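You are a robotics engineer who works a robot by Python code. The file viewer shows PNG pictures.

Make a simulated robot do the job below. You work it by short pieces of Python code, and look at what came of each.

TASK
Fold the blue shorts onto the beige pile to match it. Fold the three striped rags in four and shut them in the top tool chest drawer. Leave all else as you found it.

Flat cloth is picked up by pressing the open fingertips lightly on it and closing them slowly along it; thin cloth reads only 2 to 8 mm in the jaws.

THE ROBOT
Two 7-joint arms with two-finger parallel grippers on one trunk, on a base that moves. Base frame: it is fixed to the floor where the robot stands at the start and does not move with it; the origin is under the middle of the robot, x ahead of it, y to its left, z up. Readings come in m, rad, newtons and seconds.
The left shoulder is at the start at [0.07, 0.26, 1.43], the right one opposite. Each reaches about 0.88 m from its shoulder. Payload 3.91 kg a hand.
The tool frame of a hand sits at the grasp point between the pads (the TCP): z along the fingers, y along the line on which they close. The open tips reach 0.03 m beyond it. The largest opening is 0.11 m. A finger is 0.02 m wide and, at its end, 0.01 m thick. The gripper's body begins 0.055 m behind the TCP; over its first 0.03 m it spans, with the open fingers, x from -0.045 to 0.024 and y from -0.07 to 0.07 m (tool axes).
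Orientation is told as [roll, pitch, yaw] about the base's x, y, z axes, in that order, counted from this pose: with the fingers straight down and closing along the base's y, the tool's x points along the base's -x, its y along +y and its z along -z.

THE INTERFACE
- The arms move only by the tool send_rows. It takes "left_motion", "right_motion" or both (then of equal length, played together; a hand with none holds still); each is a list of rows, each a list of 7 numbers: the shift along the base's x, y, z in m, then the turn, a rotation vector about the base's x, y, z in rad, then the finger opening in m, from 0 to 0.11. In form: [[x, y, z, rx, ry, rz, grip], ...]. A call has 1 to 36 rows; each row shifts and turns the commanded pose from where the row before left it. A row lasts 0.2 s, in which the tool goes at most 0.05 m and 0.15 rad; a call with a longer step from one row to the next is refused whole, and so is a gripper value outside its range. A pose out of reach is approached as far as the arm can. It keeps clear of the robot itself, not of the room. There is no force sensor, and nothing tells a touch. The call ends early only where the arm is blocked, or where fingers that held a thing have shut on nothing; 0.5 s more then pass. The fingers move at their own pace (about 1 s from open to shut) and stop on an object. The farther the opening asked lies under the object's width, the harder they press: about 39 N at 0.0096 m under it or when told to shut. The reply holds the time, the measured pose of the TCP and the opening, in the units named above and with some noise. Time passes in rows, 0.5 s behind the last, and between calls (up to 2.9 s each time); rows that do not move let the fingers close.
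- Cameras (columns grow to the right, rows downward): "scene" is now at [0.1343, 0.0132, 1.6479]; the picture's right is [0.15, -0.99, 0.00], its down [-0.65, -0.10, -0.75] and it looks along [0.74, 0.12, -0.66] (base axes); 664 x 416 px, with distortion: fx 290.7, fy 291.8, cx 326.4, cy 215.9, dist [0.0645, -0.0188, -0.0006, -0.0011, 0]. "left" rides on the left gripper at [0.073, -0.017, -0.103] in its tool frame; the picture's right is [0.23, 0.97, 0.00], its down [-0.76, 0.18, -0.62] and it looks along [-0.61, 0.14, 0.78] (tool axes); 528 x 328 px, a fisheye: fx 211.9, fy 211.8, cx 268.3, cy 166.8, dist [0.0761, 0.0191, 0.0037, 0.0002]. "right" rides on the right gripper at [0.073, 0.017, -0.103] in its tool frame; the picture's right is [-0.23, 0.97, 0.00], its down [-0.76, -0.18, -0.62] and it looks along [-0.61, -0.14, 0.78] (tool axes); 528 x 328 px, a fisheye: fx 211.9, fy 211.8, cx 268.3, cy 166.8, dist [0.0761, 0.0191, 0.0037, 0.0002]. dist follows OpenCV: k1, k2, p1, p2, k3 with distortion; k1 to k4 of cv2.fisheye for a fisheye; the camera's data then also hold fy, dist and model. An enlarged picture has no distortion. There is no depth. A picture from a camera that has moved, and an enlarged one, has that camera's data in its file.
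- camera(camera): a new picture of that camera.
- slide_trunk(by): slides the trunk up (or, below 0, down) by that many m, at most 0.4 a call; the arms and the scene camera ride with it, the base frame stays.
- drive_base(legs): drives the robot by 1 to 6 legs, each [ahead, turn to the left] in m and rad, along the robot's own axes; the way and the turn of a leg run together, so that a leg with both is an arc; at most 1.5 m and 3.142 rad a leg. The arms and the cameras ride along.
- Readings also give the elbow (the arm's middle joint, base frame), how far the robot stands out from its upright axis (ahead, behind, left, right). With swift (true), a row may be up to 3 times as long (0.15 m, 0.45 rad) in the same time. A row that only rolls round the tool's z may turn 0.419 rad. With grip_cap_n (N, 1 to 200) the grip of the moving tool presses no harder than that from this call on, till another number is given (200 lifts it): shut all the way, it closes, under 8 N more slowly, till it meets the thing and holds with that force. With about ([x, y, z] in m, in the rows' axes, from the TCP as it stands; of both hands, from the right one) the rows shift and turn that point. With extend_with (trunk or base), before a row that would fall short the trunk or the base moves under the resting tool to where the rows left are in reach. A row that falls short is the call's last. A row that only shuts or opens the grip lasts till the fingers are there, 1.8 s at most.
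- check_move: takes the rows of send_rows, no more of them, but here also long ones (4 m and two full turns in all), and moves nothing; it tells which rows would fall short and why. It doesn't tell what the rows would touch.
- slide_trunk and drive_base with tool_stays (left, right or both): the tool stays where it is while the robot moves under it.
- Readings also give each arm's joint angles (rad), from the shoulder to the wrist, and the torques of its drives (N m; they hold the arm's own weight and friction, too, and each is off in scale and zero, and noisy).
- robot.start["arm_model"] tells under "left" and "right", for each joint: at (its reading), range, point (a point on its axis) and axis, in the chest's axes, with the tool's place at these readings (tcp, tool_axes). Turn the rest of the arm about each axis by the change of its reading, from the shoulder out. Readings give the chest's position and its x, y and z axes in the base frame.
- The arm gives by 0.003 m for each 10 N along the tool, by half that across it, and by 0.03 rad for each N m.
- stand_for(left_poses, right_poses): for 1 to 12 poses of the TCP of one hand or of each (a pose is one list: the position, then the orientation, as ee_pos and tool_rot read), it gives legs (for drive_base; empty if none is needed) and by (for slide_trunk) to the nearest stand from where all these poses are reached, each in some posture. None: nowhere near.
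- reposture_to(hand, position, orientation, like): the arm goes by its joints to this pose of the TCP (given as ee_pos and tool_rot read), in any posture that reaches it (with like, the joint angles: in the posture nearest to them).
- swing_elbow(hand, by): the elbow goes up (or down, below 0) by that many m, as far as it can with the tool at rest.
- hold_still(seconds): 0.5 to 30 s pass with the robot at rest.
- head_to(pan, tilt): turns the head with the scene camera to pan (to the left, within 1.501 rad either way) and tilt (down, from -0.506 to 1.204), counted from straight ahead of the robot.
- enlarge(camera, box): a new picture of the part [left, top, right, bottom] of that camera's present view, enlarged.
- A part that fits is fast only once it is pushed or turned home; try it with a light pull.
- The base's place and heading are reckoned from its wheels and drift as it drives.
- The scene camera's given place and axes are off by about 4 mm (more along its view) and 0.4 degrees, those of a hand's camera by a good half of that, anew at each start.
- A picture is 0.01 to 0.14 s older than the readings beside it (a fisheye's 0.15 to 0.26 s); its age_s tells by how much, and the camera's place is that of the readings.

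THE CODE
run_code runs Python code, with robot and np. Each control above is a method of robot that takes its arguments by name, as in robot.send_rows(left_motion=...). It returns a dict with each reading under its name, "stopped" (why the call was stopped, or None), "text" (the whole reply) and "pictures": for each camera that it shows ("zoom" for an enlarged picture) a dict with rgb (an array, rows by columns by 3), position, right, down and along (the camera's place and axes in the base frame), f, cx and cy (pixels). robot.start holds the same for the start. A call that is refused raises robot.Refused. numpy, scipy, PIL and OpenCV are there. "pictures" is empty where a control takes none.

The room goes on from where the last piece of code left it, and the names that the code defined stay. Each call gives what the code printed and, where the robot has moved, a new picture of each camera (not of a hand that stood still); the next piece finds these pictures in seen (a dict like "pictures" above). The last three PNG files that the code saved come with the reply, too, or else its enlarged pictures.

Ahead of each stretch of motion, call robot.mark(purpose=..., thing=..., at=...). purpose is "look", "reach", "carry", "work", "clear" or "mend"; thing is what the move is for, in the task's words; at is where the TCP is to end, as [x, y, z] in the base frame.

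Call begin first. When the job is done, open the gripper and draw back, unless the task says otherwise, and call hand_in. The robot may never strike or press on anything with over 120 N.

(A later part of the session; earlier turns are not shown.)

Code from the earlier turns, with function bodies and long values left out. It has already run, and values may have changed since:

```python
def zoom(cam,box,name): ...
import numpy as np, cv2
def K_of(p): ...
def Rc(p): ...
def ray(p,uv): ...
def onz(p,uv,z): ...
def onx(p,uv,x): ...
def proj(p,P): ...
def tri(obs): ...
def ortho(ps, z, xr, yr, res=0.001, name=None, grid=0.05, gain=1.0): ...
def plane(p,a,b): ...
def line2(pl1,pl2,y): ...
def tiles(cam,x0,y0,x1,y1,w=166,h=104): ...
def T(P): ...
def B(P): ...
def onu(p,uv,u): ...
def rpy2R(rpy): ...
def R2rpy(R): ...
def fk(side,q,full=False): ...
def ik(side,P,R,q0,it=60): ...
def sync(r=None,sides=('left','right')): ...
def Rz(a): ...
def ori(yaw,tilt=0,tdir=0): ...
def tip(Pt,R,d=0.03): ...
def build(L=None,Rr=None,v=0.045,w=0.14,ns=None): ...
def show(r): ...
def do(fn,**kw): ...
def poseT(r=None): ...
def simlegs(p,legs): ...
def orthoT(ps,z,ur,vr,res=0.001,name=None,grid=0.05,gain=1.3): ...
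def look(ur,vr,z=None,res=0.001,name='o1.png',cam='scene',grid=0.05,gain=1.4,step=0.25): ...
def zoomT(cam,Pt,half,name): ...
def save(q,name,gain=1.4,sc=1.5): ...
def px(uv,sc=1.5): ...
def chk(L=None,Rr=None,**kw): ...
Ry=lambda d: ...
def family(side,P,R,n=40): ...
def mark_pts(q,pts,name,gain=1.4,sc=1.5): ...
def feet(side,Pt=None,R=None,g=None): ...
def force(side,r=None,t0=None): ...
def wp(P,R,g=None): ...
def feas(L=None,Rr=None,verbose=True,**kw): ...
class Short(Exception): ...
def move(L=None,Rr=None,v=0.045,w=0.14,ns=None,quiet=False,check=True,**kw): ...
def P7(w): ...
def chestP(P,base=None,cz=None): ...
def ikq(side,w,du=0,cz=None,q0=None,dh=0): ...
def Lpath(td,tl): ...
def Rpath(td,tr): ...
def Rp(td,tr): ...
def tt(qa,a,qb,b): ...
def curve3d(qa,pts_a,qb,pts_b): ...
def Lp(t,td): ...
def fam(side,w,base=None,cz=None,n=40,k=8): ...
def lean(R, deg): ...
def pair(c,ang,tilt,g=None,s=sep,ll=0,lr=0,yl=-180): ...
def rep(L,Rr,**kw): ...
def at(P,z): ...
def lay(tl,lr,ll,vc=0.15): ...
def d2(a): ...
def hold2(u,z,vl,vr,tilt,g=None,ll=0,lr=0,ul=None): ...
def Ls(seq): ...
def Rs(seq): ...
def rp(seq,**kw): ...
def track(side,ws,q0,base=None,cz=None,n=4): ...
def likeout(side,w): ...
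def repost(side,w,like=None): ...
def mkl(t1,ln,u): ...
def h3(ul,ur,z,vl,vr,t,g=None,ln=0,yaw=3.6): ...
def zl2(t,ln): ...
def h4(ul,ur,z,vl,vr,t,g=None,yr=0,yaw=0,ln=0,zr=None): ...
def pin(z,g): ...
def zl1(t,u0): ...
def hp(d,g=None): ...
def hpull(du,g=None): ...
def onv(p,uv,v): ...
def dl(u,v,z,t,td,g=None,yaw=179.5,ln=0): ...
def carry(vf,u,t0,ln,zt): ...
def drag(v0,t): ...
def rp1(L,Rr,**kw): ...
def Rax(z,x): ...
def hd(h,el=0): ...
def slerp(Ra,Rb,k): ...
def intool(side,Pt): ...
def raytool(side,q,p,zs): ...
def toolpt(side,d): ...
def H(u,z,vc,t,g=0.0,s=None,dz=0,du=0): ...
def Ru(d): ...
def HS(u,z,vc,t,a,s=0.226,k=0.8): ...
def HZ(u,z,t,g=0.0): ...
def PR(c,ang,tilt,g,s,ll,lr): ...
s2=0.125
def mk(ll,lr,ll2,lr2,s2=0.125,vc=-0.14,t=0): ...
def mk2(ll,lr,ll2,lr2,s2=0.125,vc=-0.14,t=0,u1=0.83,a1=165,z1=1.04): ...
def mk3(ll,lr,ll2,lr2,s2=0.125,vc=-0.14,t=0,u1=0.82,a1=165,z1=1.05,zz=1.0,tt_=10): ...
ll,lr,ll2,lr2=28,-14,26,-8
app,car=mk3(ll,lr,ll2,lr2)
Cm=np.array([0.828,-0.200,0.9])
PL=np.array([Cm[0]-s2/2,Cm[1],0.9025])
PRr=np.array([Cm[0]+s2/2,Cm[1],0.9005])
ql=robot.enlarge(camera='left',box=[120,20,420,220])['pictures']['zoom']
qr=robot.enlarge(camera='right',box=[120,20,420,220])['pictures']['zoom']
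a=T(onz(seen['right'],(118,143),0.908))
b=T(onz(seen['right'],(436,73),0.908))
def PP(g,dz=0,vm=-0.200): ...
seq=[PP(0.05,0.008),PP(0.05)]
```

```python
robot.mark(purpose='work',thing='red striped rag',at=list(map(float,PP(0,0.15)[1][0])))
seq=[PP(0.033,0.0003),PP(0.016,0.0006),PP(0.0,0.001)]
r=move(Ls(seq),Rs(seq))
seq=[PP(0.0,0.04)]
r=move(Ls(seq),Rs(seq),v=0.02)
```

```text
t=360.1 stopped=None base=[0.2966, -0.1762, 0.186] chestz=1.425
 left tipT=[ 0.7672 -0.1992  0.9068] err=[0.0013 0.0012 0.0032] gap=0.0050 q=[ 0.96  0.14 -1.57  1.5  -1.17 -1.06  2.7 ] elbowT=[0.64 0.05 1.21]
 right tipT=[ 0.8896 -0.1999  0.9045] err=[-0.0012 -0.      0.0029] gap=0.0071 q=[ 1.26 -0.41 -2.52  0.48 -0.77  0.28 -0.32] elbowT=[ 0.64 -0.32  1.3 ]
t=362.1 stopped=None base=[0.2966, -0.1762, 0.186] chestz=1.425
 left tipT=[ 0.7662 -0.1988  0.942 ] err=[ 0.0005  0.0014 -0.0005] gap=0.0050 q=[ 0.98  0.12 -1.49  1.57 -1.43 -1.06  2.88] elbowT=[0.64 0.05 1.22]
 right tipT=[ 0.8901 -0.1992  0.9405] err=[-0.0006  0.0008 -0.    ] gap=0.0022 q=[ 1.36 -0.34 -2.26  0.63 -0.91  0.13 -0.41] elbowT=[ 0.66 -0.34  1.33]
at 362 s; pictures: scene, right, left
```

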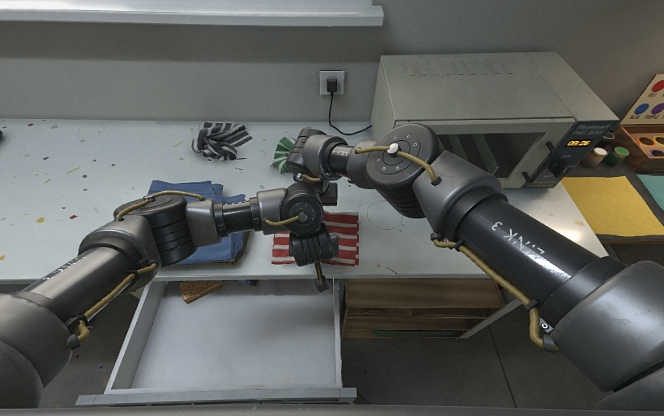

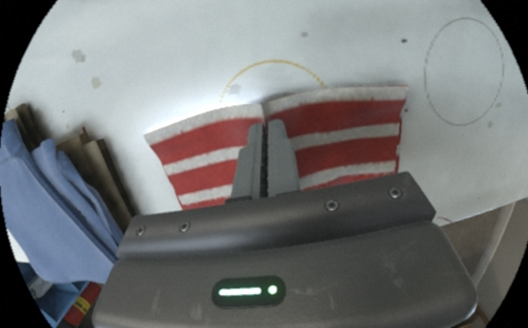

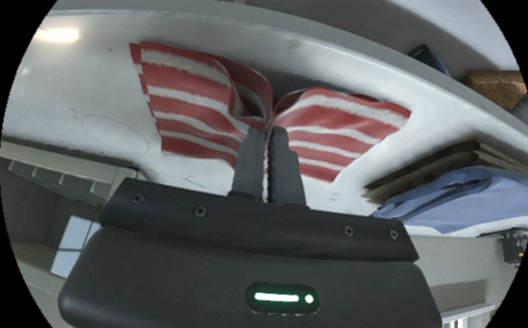

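```python
ql=robot.enlarge(camera='left',box=[120,20,420,220])['pictures']['zoom']; save(ql,'b.png')
qr=robot.enlarge(camera='right',box=[190,60,350,200])['pictures']['zoom']; save(qr,'c.png')
ql2=robot.enlarge(camera='left',box=[200,45,320,165])['pictures']['zoom']; save(ql2,'a.png')
```

```text
at 362 s; pictures: b.png, c.png, a.png
```

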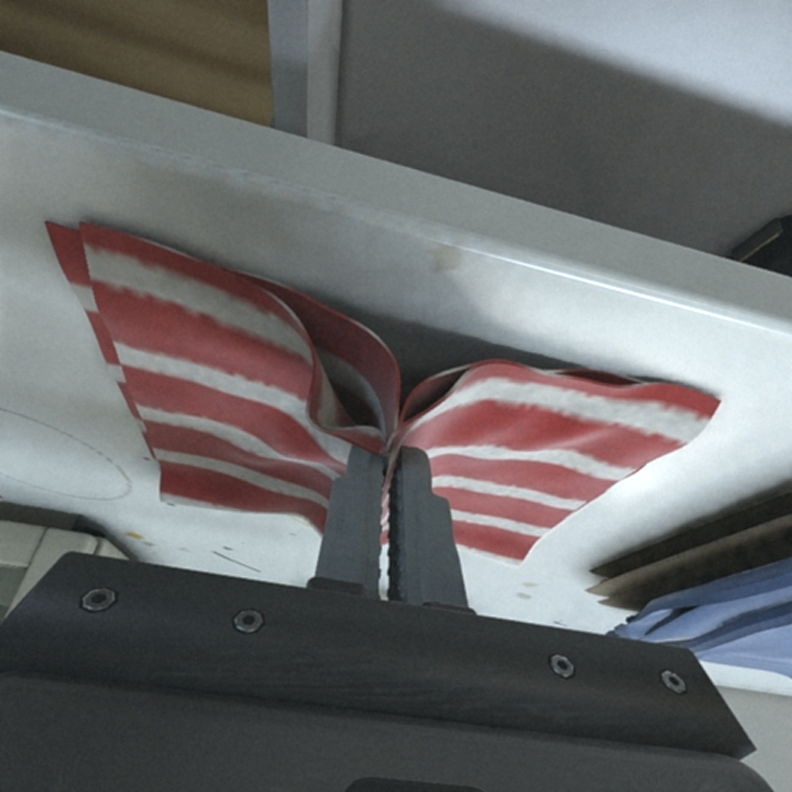

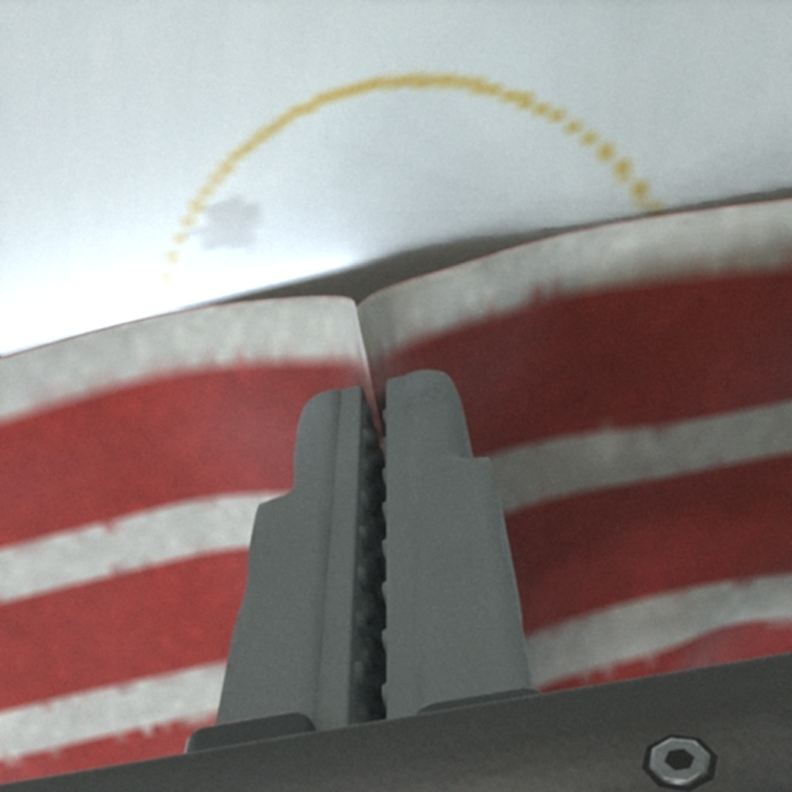

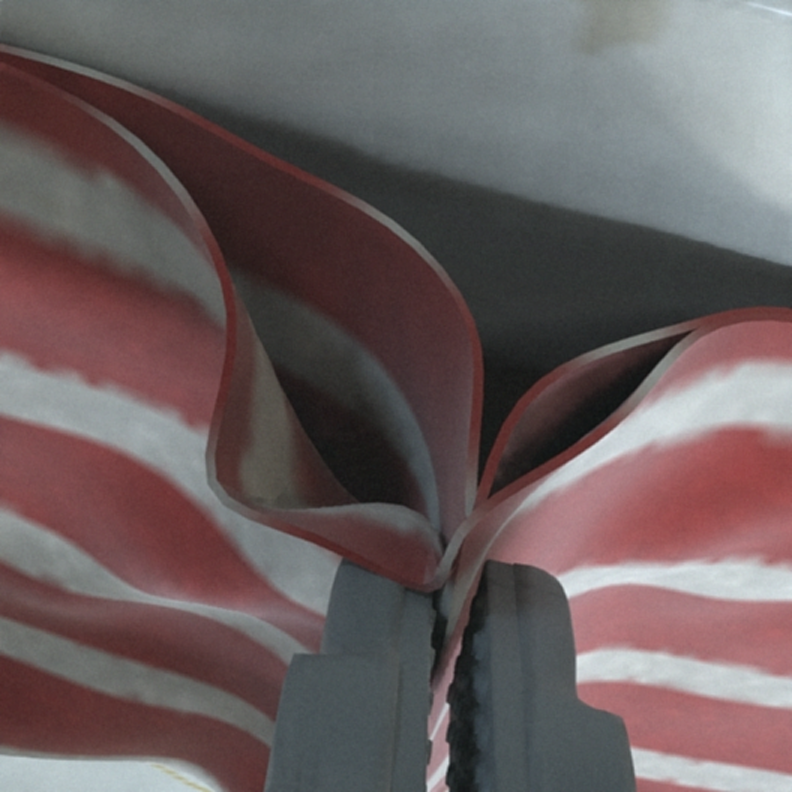

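```python
app,car=mk3(ll,lr,ll2,lr2)
seq=[PP(0.0,0.11)]+car[:3]
print(rp(seq+car[3:]))
robot.mark(purpose='carry',thing='red striped rag',at=list(map(float,car[-1][1][0])))
r=move(Ls(seq),Rs(seq),v=0.035,w=0.12)
ql=robot.enlarge(camera='left',box=[170,20,370,200])['pictures']['zoom']; save(ql,'b.png')
qr=robot.enlarge(camera='right',box=[170,20,370,200])['pictures']['zoom']; save(qr,'c.png')
qs=zoomT('scene',np.array([0.68,-0.14,0.97]),70,'a.png')
```

```text
left hand would fall short: row 1, 2 (row 1: joint 5, 7 at its end; short by 0.017 m and 0.0 rad; AP)
17 rows; left hand would fall short: row 1, 2 (row 1: joint 5, 7 at its end (1 is at the shoulder); short by 0.017 m and 0.0 rad; another posture of the arm reaches the last pose; with extend_with the robot looks for a place from which the rows are in reach)
Traceback (most recent call last):
  File "code166", line 6, in <module>
    r=move(Ls(seq),Rs(seq),v=0.035,w=0.12)
  File "code23", line 11, in move
    if check and not feas(L,Rr,v=v,w=w,ns=ns): raise Short()
                                               ^^^^^^^^^^^^^
Short
at 362 s; pictures: scene
```

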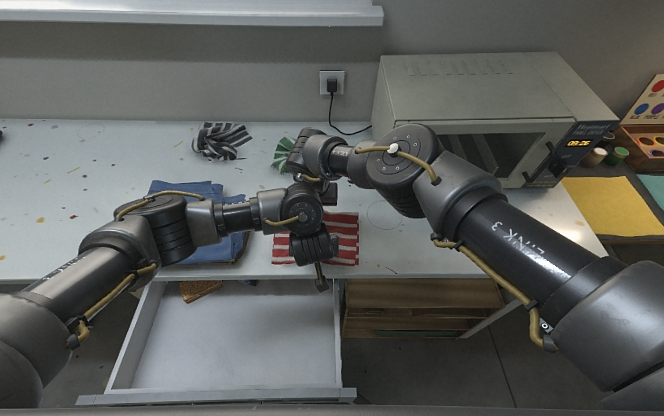

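```python
for a1,z1 in [(172,0.99),(168,0.99),(170,0.97),(165,1.0),(165,0.98)]:
    seq=[PR([0.826,-0.198,z1],a1,0,0,s2,ll,lr),PR([0.815,-0.19,1.05],155,0,0,s2,ll,lr)]+car[1:3]
    print(a1,z1,rp(seq+car[3:],v=0.035,w=0.12))
```

```text
172 0.99 every row is in reach
168 0.99 every row is in reach
170 0.97 every row is in reach
165 1.0 every row is in reach
165 0.98 every row is in reach
at 362 s; pictures: scene
```

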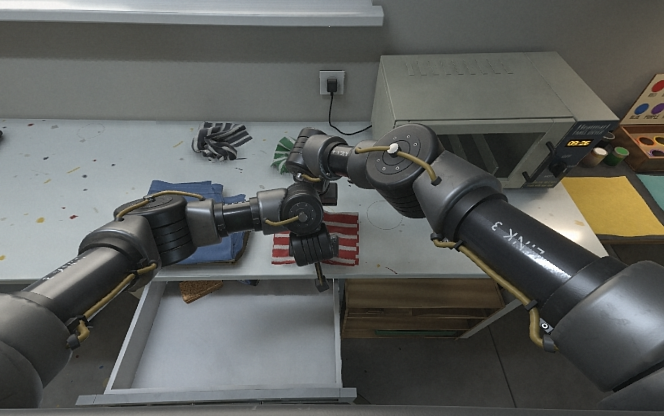

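```python
seq=[PR([0.826,-0.198,0.99],172,0,0,s2,ll,lr),PR([0.815,-0.19,1.05],157,0,0,s2,ll,lr),car[1],PR([0.69,-0.14,1.05],90,0,0,s2,ll2,lr2)]
r=move(Ls(seq),Rs(seq),v=0.035,w=0.12)
ql=robot.enlarge(camera='left',box=[170,20,370,200])['pictures']['zoom']; save(ql,'b.png')
qr=robot.enlarge(camera='right',box=[170,20,370,200])['pictures']['zoom']; save(qr,'c.png')
qs=zoomT('scene',np.array([0.69,-0.14,0.99]),70,'a.png')
```

```text
t=366.0 stopped=None base=[0.2966, -0.1762, 0.186] chestz=1.425
 left tipT=[ 0.6902 -0.0763  1.0483] err=[-0.      0.0013 -0.0017] gap=0.0047 q=[ 1.35  0.77 -1.68  2.05 -0.98 -0.11  1.2 ] elbowT=[0.61 0.27 1.36]
 right tipT=[ 0.6895 -0.2012  1.0488] err=[-0.0007  0.0012 -0.0012] gap=0.0022 q=[ 1.66 -0.24 -2.02  1.55 -1.24  0.13  1.78] elbowT=[ 0.69 -0.37  1.44]
at 368 s; pictures: scene, right, left, b.png, c.png, a.png
```

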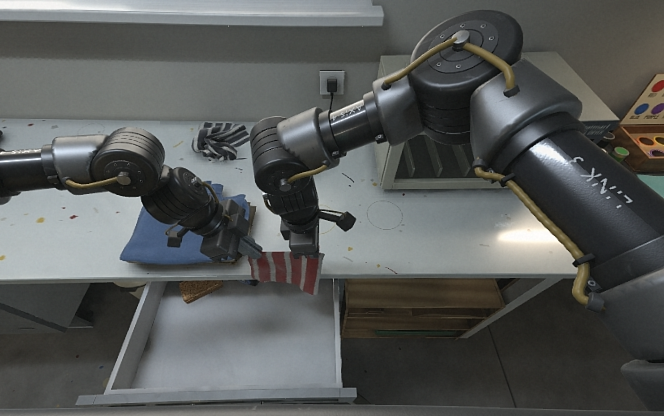

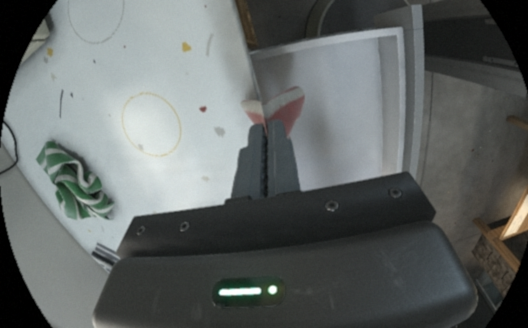

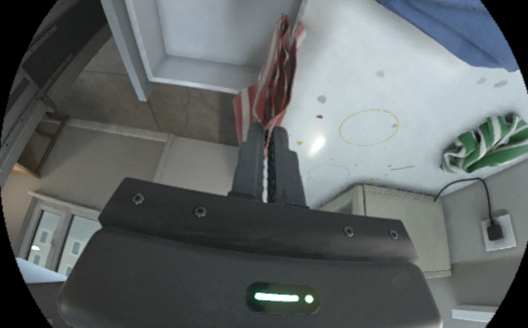

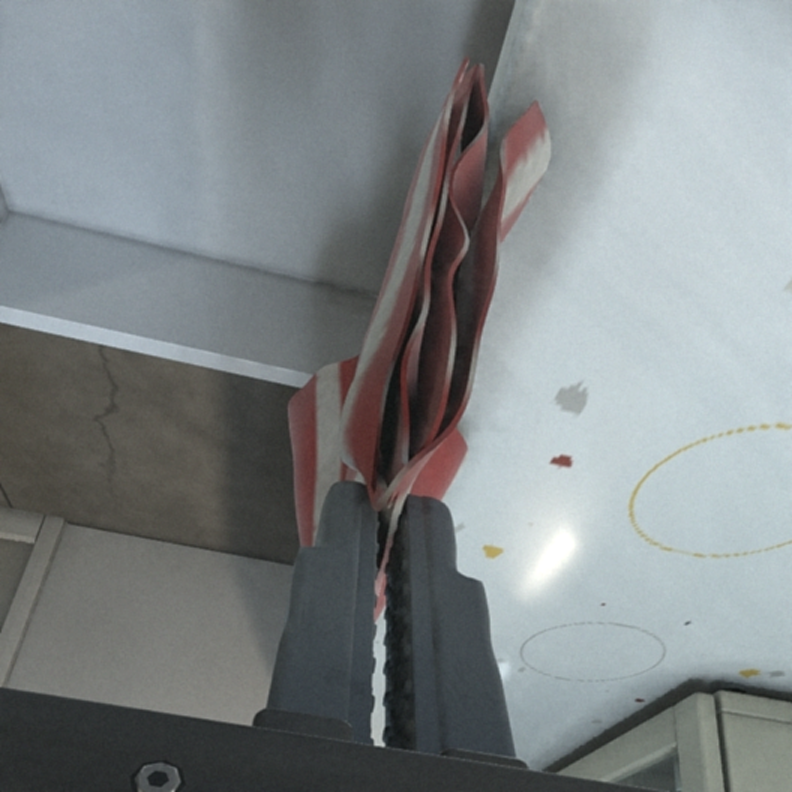

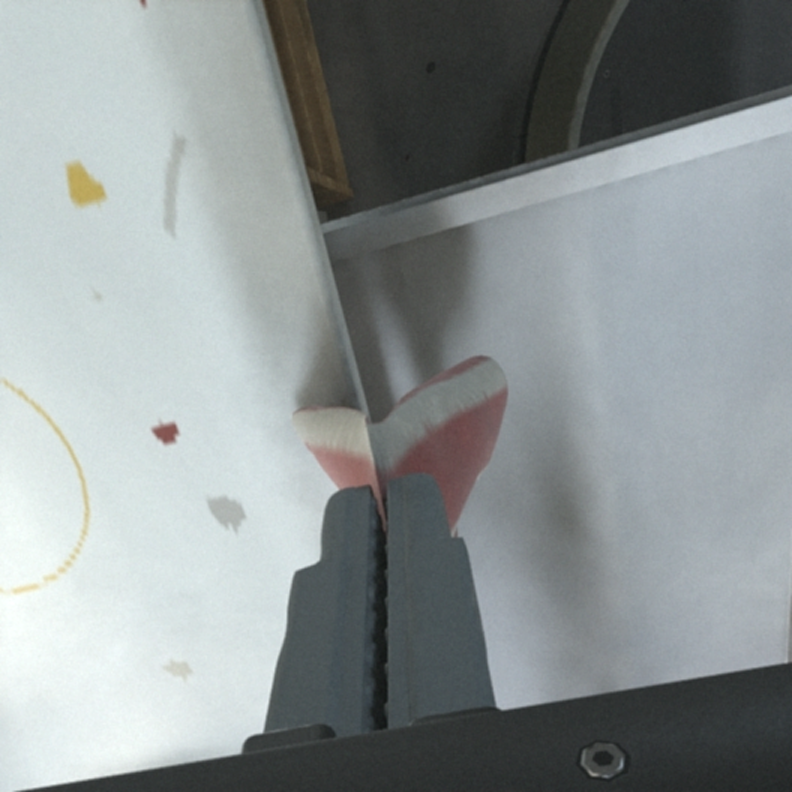

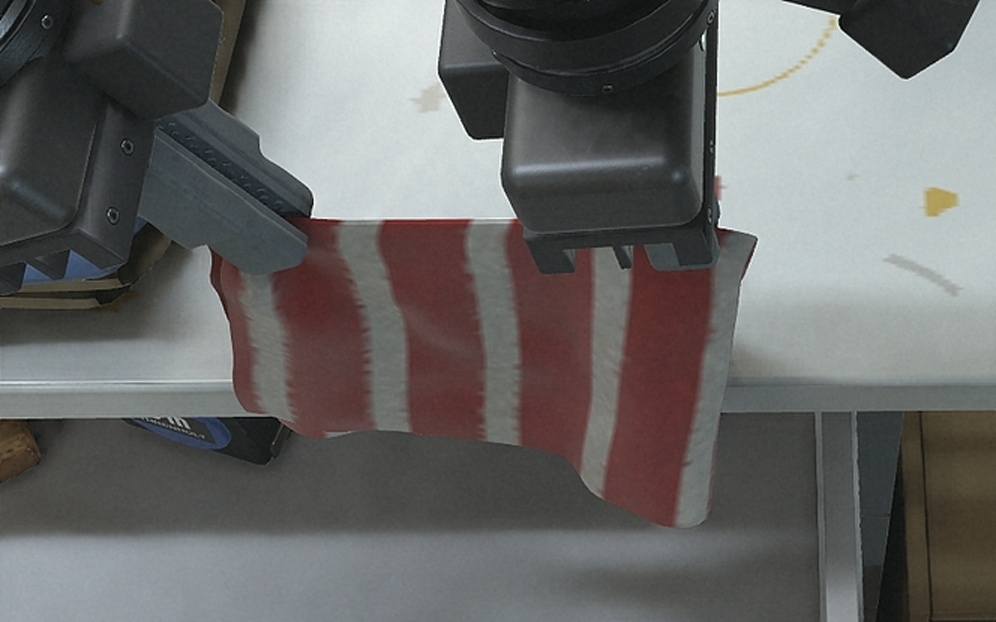

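```python
vc=-0.14
def D(u,z,t,g=0.0,l=None,r_=None,s=None): return PR([u,vc,z],90,t,g,s2 if s is None else s,ll2 if l is None else l,lr2 if r_ is None else r_)
seq=[D(0.655,1.035,0),D(0.655,0.97,5),D(0.683,0.91,22),D(0.665,0.878,22),D(0.635,0.845,20)]
rest=[D(0.603,0.81,17),D(0.575,0.778,12)]
print(rp(seq+rest))
r=move(Ls(seq),Rs(seq),v=0.035,w=0.12)
ql=robot.enlarge(camera='left',box=[190,20,390,200])['pictures']['zoom']; save(ql,'b.png')
qr=robot.enlarge(camera='right',box=[150,20,350,200])['pictures']['zoom']; save(qr,'c.png')
qs=zoomT('scene',np.array([0.65,-0.14,0.80]),60,'a.png')
```

```text
every row is in reach
t=370.7 stopped=None base=[0.2966, -0.1762, 0.186] chestz=1.424
 left tipT=[ 0.6349 -0.0764  0.8433] err=[-0.0002  0.001  -0.0016] gap=0.0047 q=[ 0.74  0.77 -1.8   1.86 -0.16 -0.59  0.34] elbowT=[0.52 0.27 1.2 ]
 right tipT=[ 0.6348 -0.2015  0.8442] err=[-0.0006  0.001  -0.0009] gap=0.0022 q=[ 1.06 -0.32 -2.18  1.33 -1.29 -0.69  1.85] elbowT=[ 0.62 -0.35  1.24]
at 371 s; pictures: scene, right, left, b.png, c.png, a.png
```

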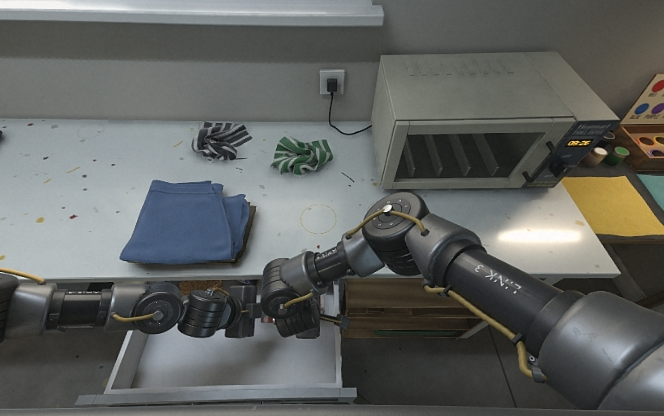

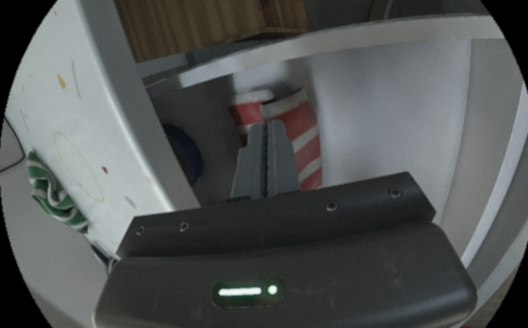

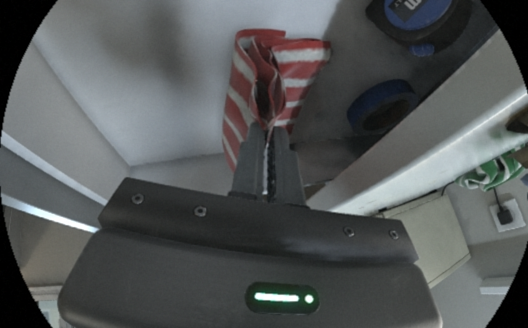

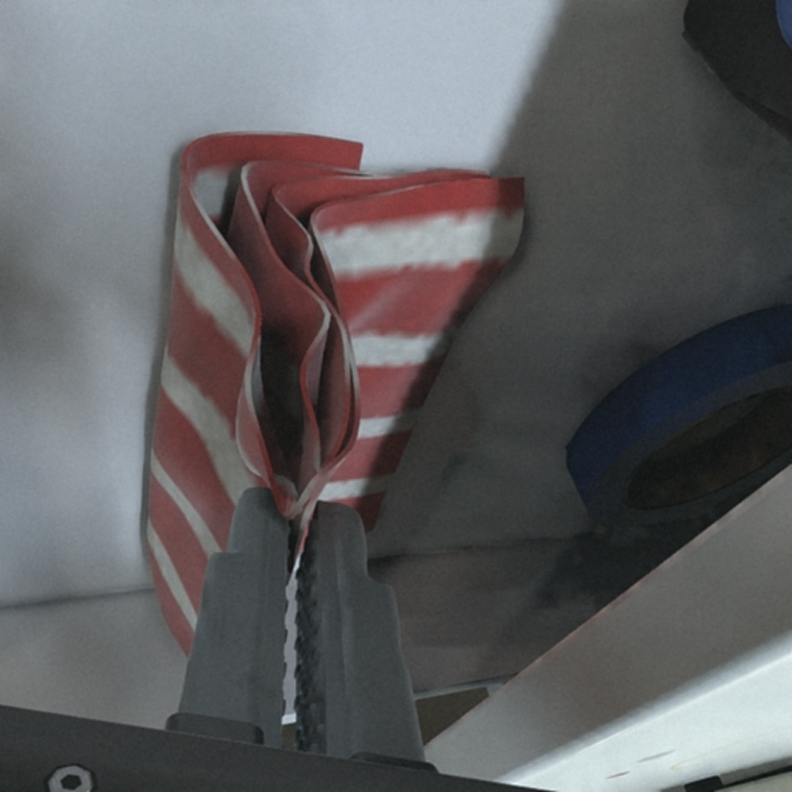

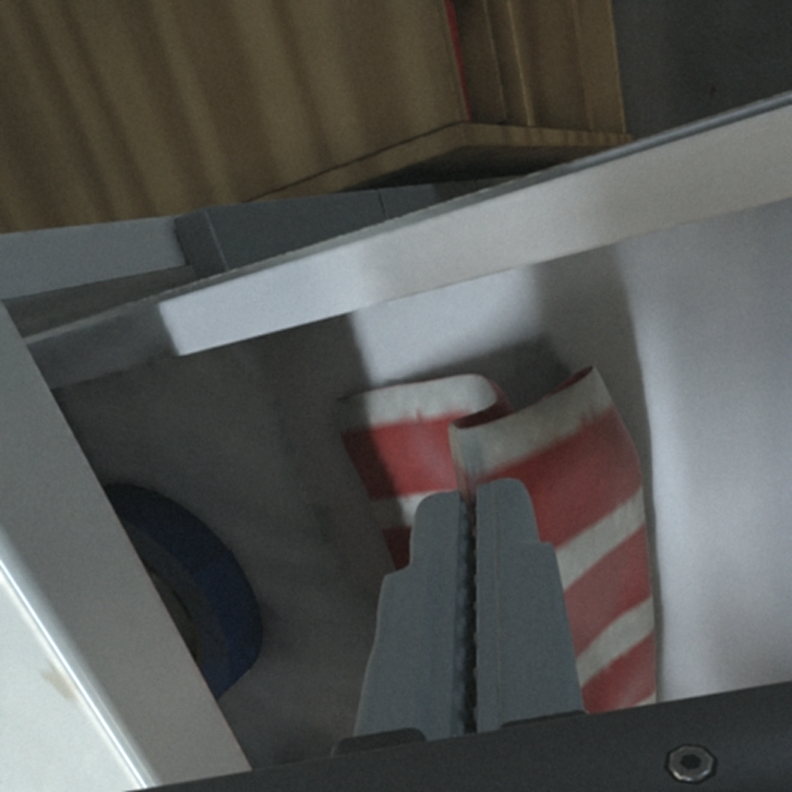

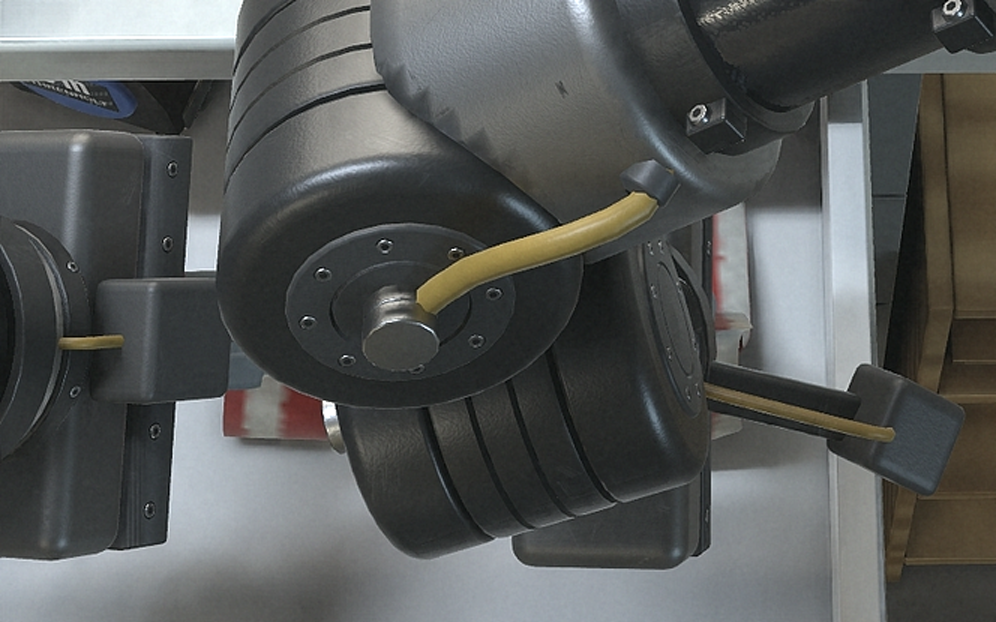

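```python
for p in [(360,143),(490,172),(524,178),(185,150),(375,525),(150,520)]: print(p,T(onz(ql,px(p),0.764)).round(3))
print(T(onz(qr,px((335,400)),0.768)).round(3),T(onz(qr,px((655,620)),0.77)).round(3))
qr2=robot.enlarge(camera='right',box=[380,0,528,200])['pictures']['zoom']; save(qr2,'c.png')
qs2=zoomT('scene',np.array([0.46,-0.2,0.85]),45,'a.png')
```

```text
(360, 143) [ 0.662 -0.042  0.764]
(490, 172) [ 0.699 -0.047  0.764]
(524, 178) [ 0.71  -0.047  0.764]
(185, 150) [ 0.622 -0.046  0.764]
(375, 525) [ 0.721 -0.209  0.764]
(150, 520) [ 0.616 -0.188  0.764]
[ 0.715 -0.218  0.768] [ 0.615 -0.13   0.77 ]
at 371 s; pictures: c.png, a.png
```

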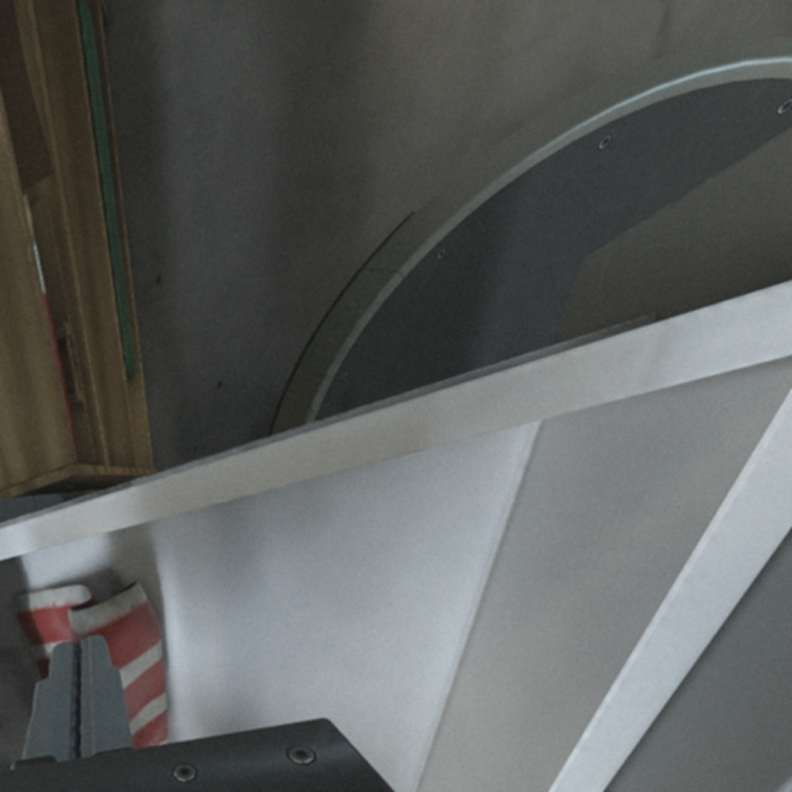

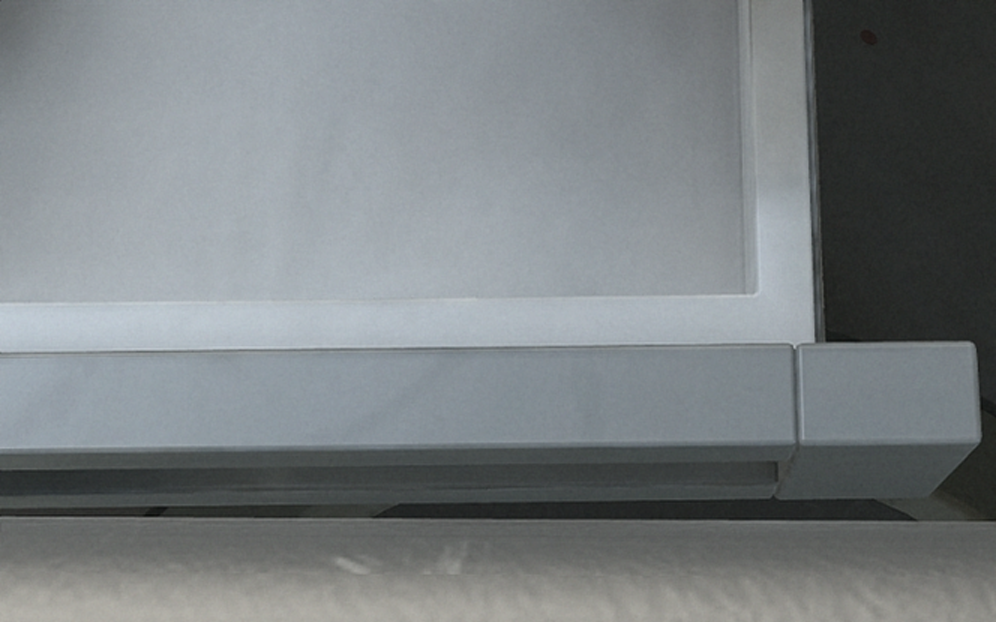

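```python
for z in (0.83,0.84): print(T(onz(qs2,px((500,297)),z)).round(3),T(onz(qs2,px((758,293)),z)).round(3))
print(T(onz(qs2,px((500,348)),0.865)).round(3),T(onz(qs2,px((500,446)),0.865)).round(3))
print(T(onz(qr2,px((540,422)),0.76)).round(3),T(onz(qr2,px((420,785)),0.76)).round(3))
for z in (0.82,0.83,0.84): print(T(onz(qr2,px((550,790)),z)).round(3))
for l,r_ in [(26,-8),(24,-4),(22,0)]:
    rest=[D(0.60,0.822,12),D(0.565,0.798,2,l=(26+l)/2,r_=(r_-8)/2),D(0.538,0.783,-6,l=l,r_=r_),D(0.522,0.778,-10,l=l,r_=r_)]
    print(rp(rest+[D(0.518,0.80,-10,g=0.02,l=l,r_=r_),D(0.53,0.90,-5,g=0.02,l=l,r_=r_)]))
```

```text
[ 0.466 -0.198  0.83 ] [ 0.467 -0.253  0.83 ]
[ 0.465 -0.199  0.84 ] [ 0.466 -0.253  0.84 ]
[ 0.453 -0.2    0.865] [ 0.436 -0.2    0.865]
[ 0.47  -0.246  0.76 ] [ 0.466 -0.064  0.76 ]
[ 0.457 -0.121  0.82 ]
[ 0.464 -0.13   0.83 ]
[ 0.472 -0.139  0.84 ]
every row is in reach
every row is in reach
every row is in reach
at 371 s; pictures: scene
```

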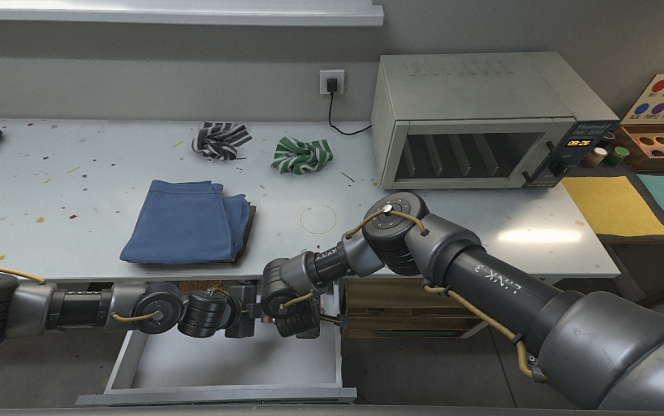

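```python
rest=[D(0.595,0.83,10),D(0.56,0.806,0),D(0.536,0.787,-7),D(0.522,0.778,-10)]
r=move(Ls(rest),Rs(rest),v=0.025,w=0.12)
ql=robot.enlarge(camera='left',box=[210,40,430,220])['pictures']['zoom']; save(ql,'b.png')
qr=robot.enlarge(camera='right',box=[110,40,330,220])['pictures']['zoom']; save(qr,'c.png')
```

```text
t=373.0 stopped=None base=[0.2966, -0.1762, 0.186] chestz=1.425
 left tipT=[ 0.5222 -0.076   0.7766] err=[-0.0001  0.0015 -0.0014] gap=0.0047 q=[ 0.72  0.66 -1.83  1.66 -0.54 -0.26  0.72] elbowT=[0.53 0.24 1.18]
 right tipT=[ 0.5214 -0.2018  0.7779] err=[-0.0009  0.0007 -0.0001] gap=0.0022 q=[ 0.87 -0.27 -2.07  1.1  -1.19 -0.32  1.46] elbowT=[ 0.59 -0.36  1.18]
at 373 s; pictures: scene, right, left, b.png, c.png
```

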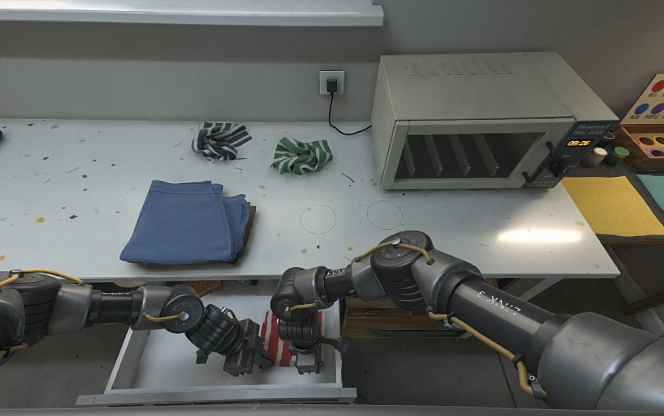

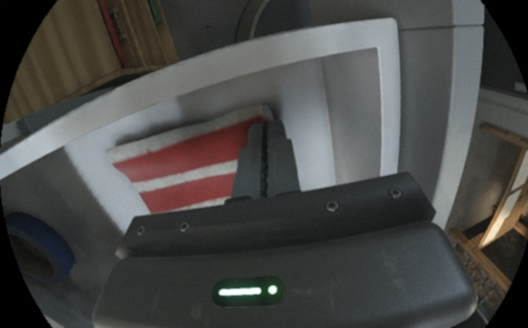

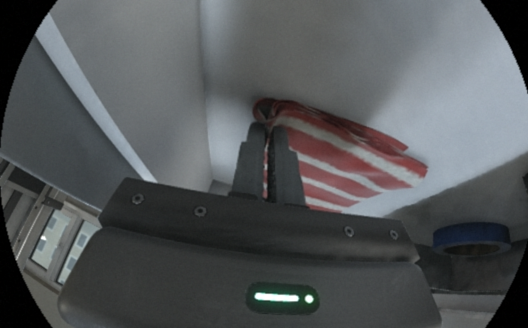

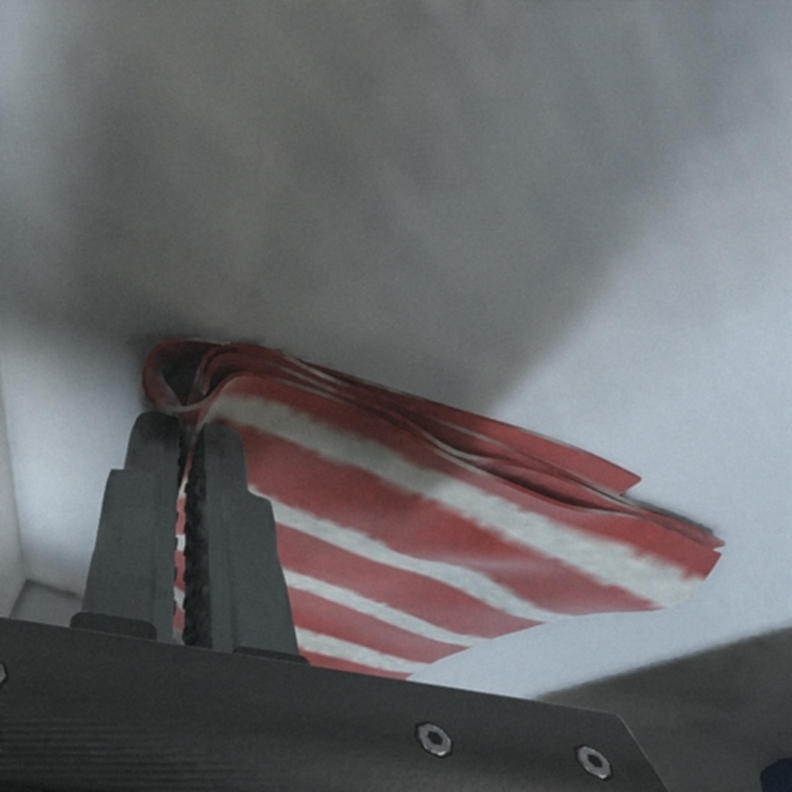

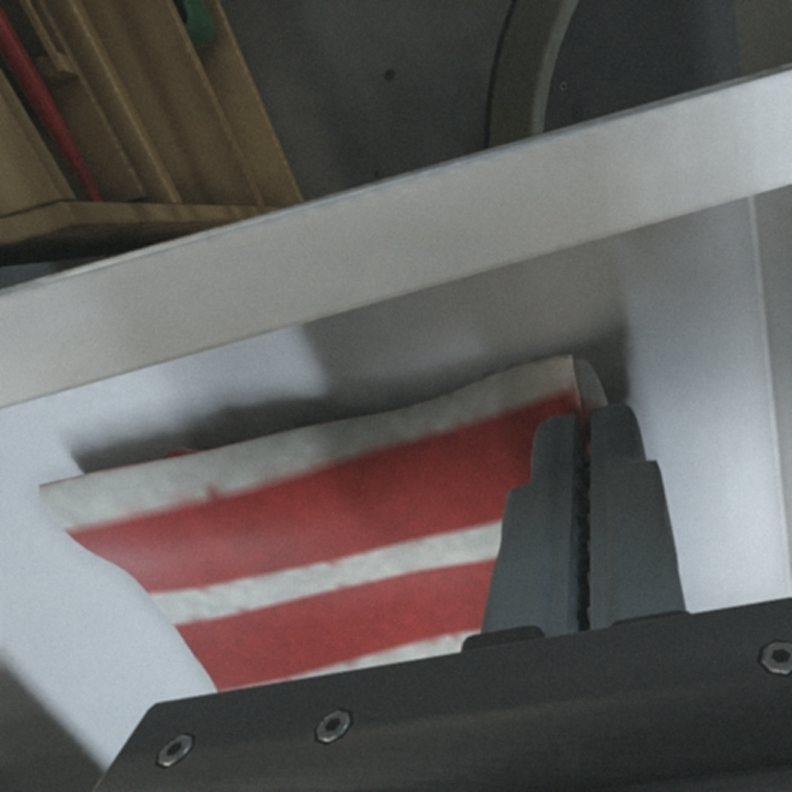

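```python
seq=[D(0.521,0.779,-10,g=0.018),D(0.512,0.783,-13,g=0.02),D(0.512,0.81,-12,g=0.02)]
up=(wp(np.array([0.58,0.06,1.0]),ori(-90,10,0),0.04),wp(np.array([0.58,-0.33,1.0]),ori(90,10,0),0.04))
mid=D(0.53,0.89,-5,g=0.03,l=18,r_=-3,s=0.15)
print(rp(seq+[mid,up]))
robot.mark(purpose='clear',thing='red striped rag',at=list(map(float,up[1][0])))
r=move(Ls(seq+[mid,up]),Rs(seq+[mid,up]),v=0.045)
look((0.44,0.74),(-0.30,0.05),z=0.768,res=0.0004,name='o1.png')
```

```text
every row is in reach
t=375.7 stopped=None base=[0.2966, -0.1762, 0.186] chestz=1.425
 left tipT=[0.5816 0.0619 0.9993] err=[ 0.0012  0.0022 -0.0007] gap=0.0406 q=[ 1.41  0.78 -2.09  2.46 -1.24 -0.73  1.62] elbowT=[0.61 0.28 1.36]
 right tipT=[ 0.5791 -0.329   1.0001] err=[-0.0011  0.0008  0.0002] gap=0.0403 q=[ 1.52 -0.01 -2.17  2.31 -1.26 -0.56  2.3 ] elbowT=[ 0.7  -0.46  1.39]
at 376 s; pictures: scene, right, left, o1.png
```

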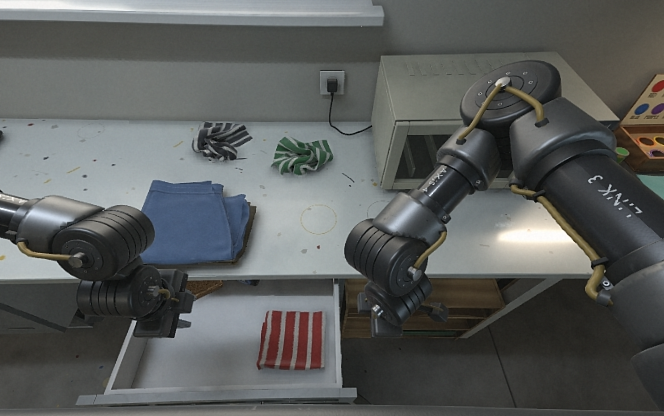

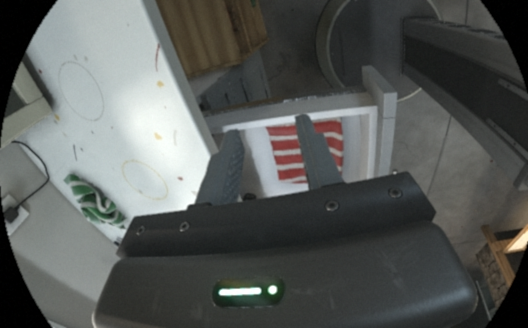

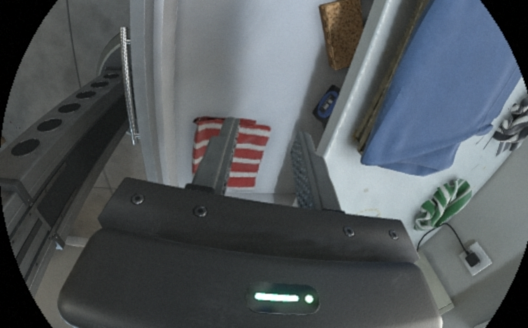

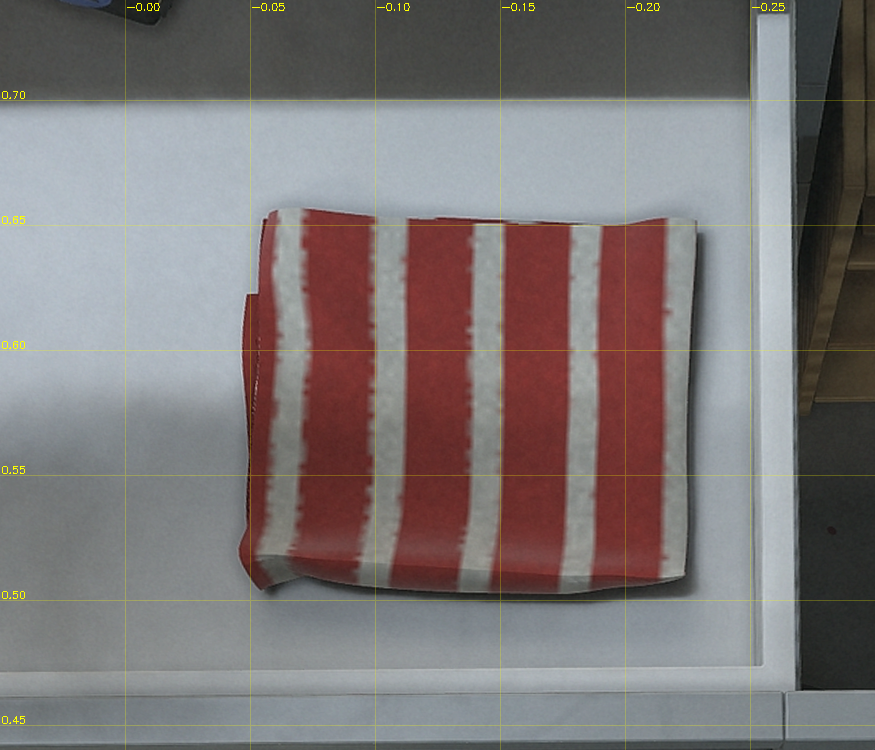

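```python
qg0=zoomT('scene',np.array([1.16,-0.14,0.915]),40,'a.png'); save(qg0,'a.png',gain=1.6)
qy0=zoomT('scene',np.array([1.23,0.16,0.915]),40,'b.png'); save(qy0,'b.png',gain=2.0)
qr0=robot.enlarge(camera='right',box=[55,160,135,240])['pictures']['zoom']; save(qr0,'c.png',gain=1.4)
```

```text
at 376 s; pictures: a.png, b.png, c.png
```

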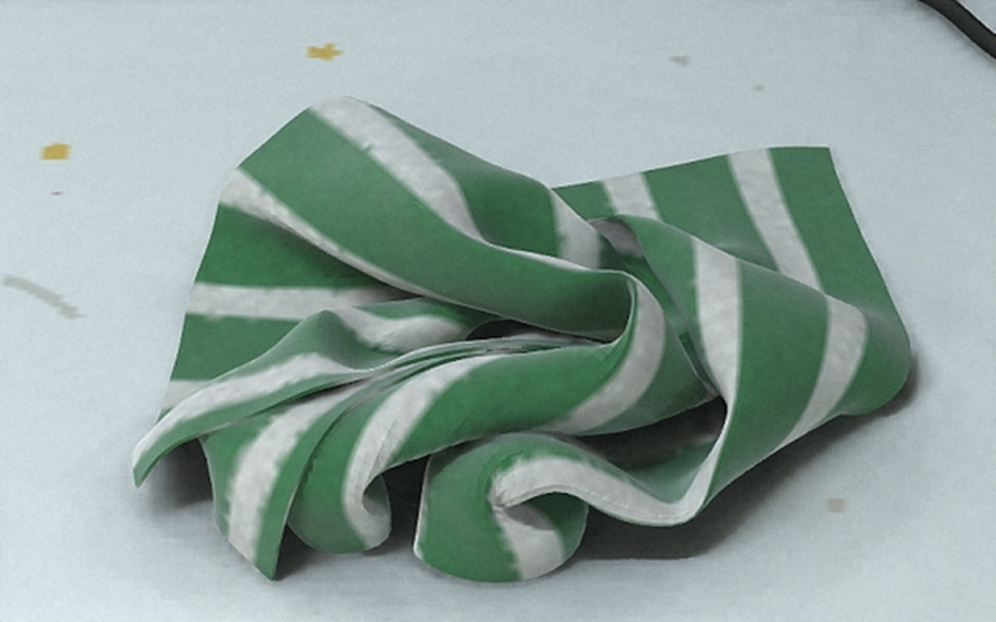

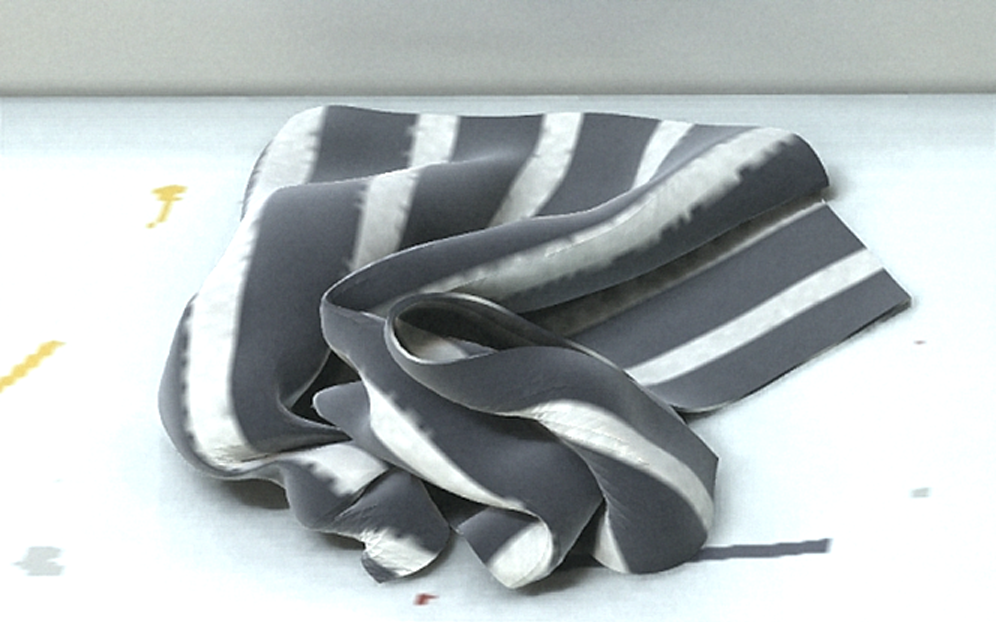

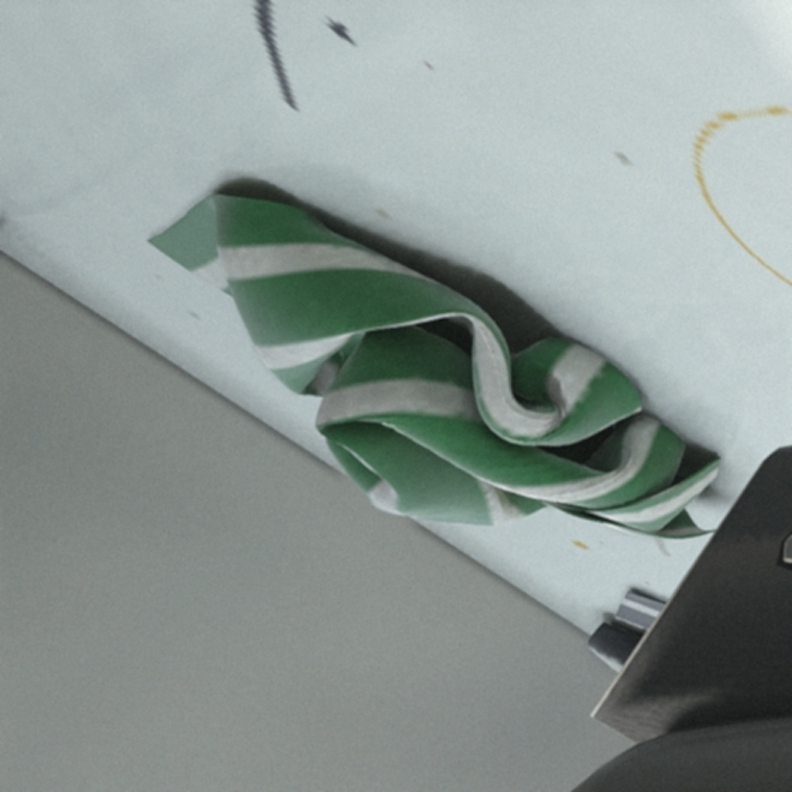

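```python
Bc=tt(qg0,(275,580),qr0,(718,457))
tt(qg0,(830,148),qr0,(148,241))
tt(qg0,(418,553),qr0,(640,412))
ql0=robot.enlarge(camera='left',box=[405,165,485,245])['pictures']['zoom']; save(ql0,'c.png',gain=1.4)
print(poseT())
```

```text
[ 1.064  -0.0783  0.9039] miss 0.0080
[ 1.2399 -0.2271  0.9044] miss 0.0110
[ 1.0694 -0.1165  0.9082] miss 0.0091
[ 0.2582 -0.2288 -0.003 ]
at 376 s; pictures: c.png
```

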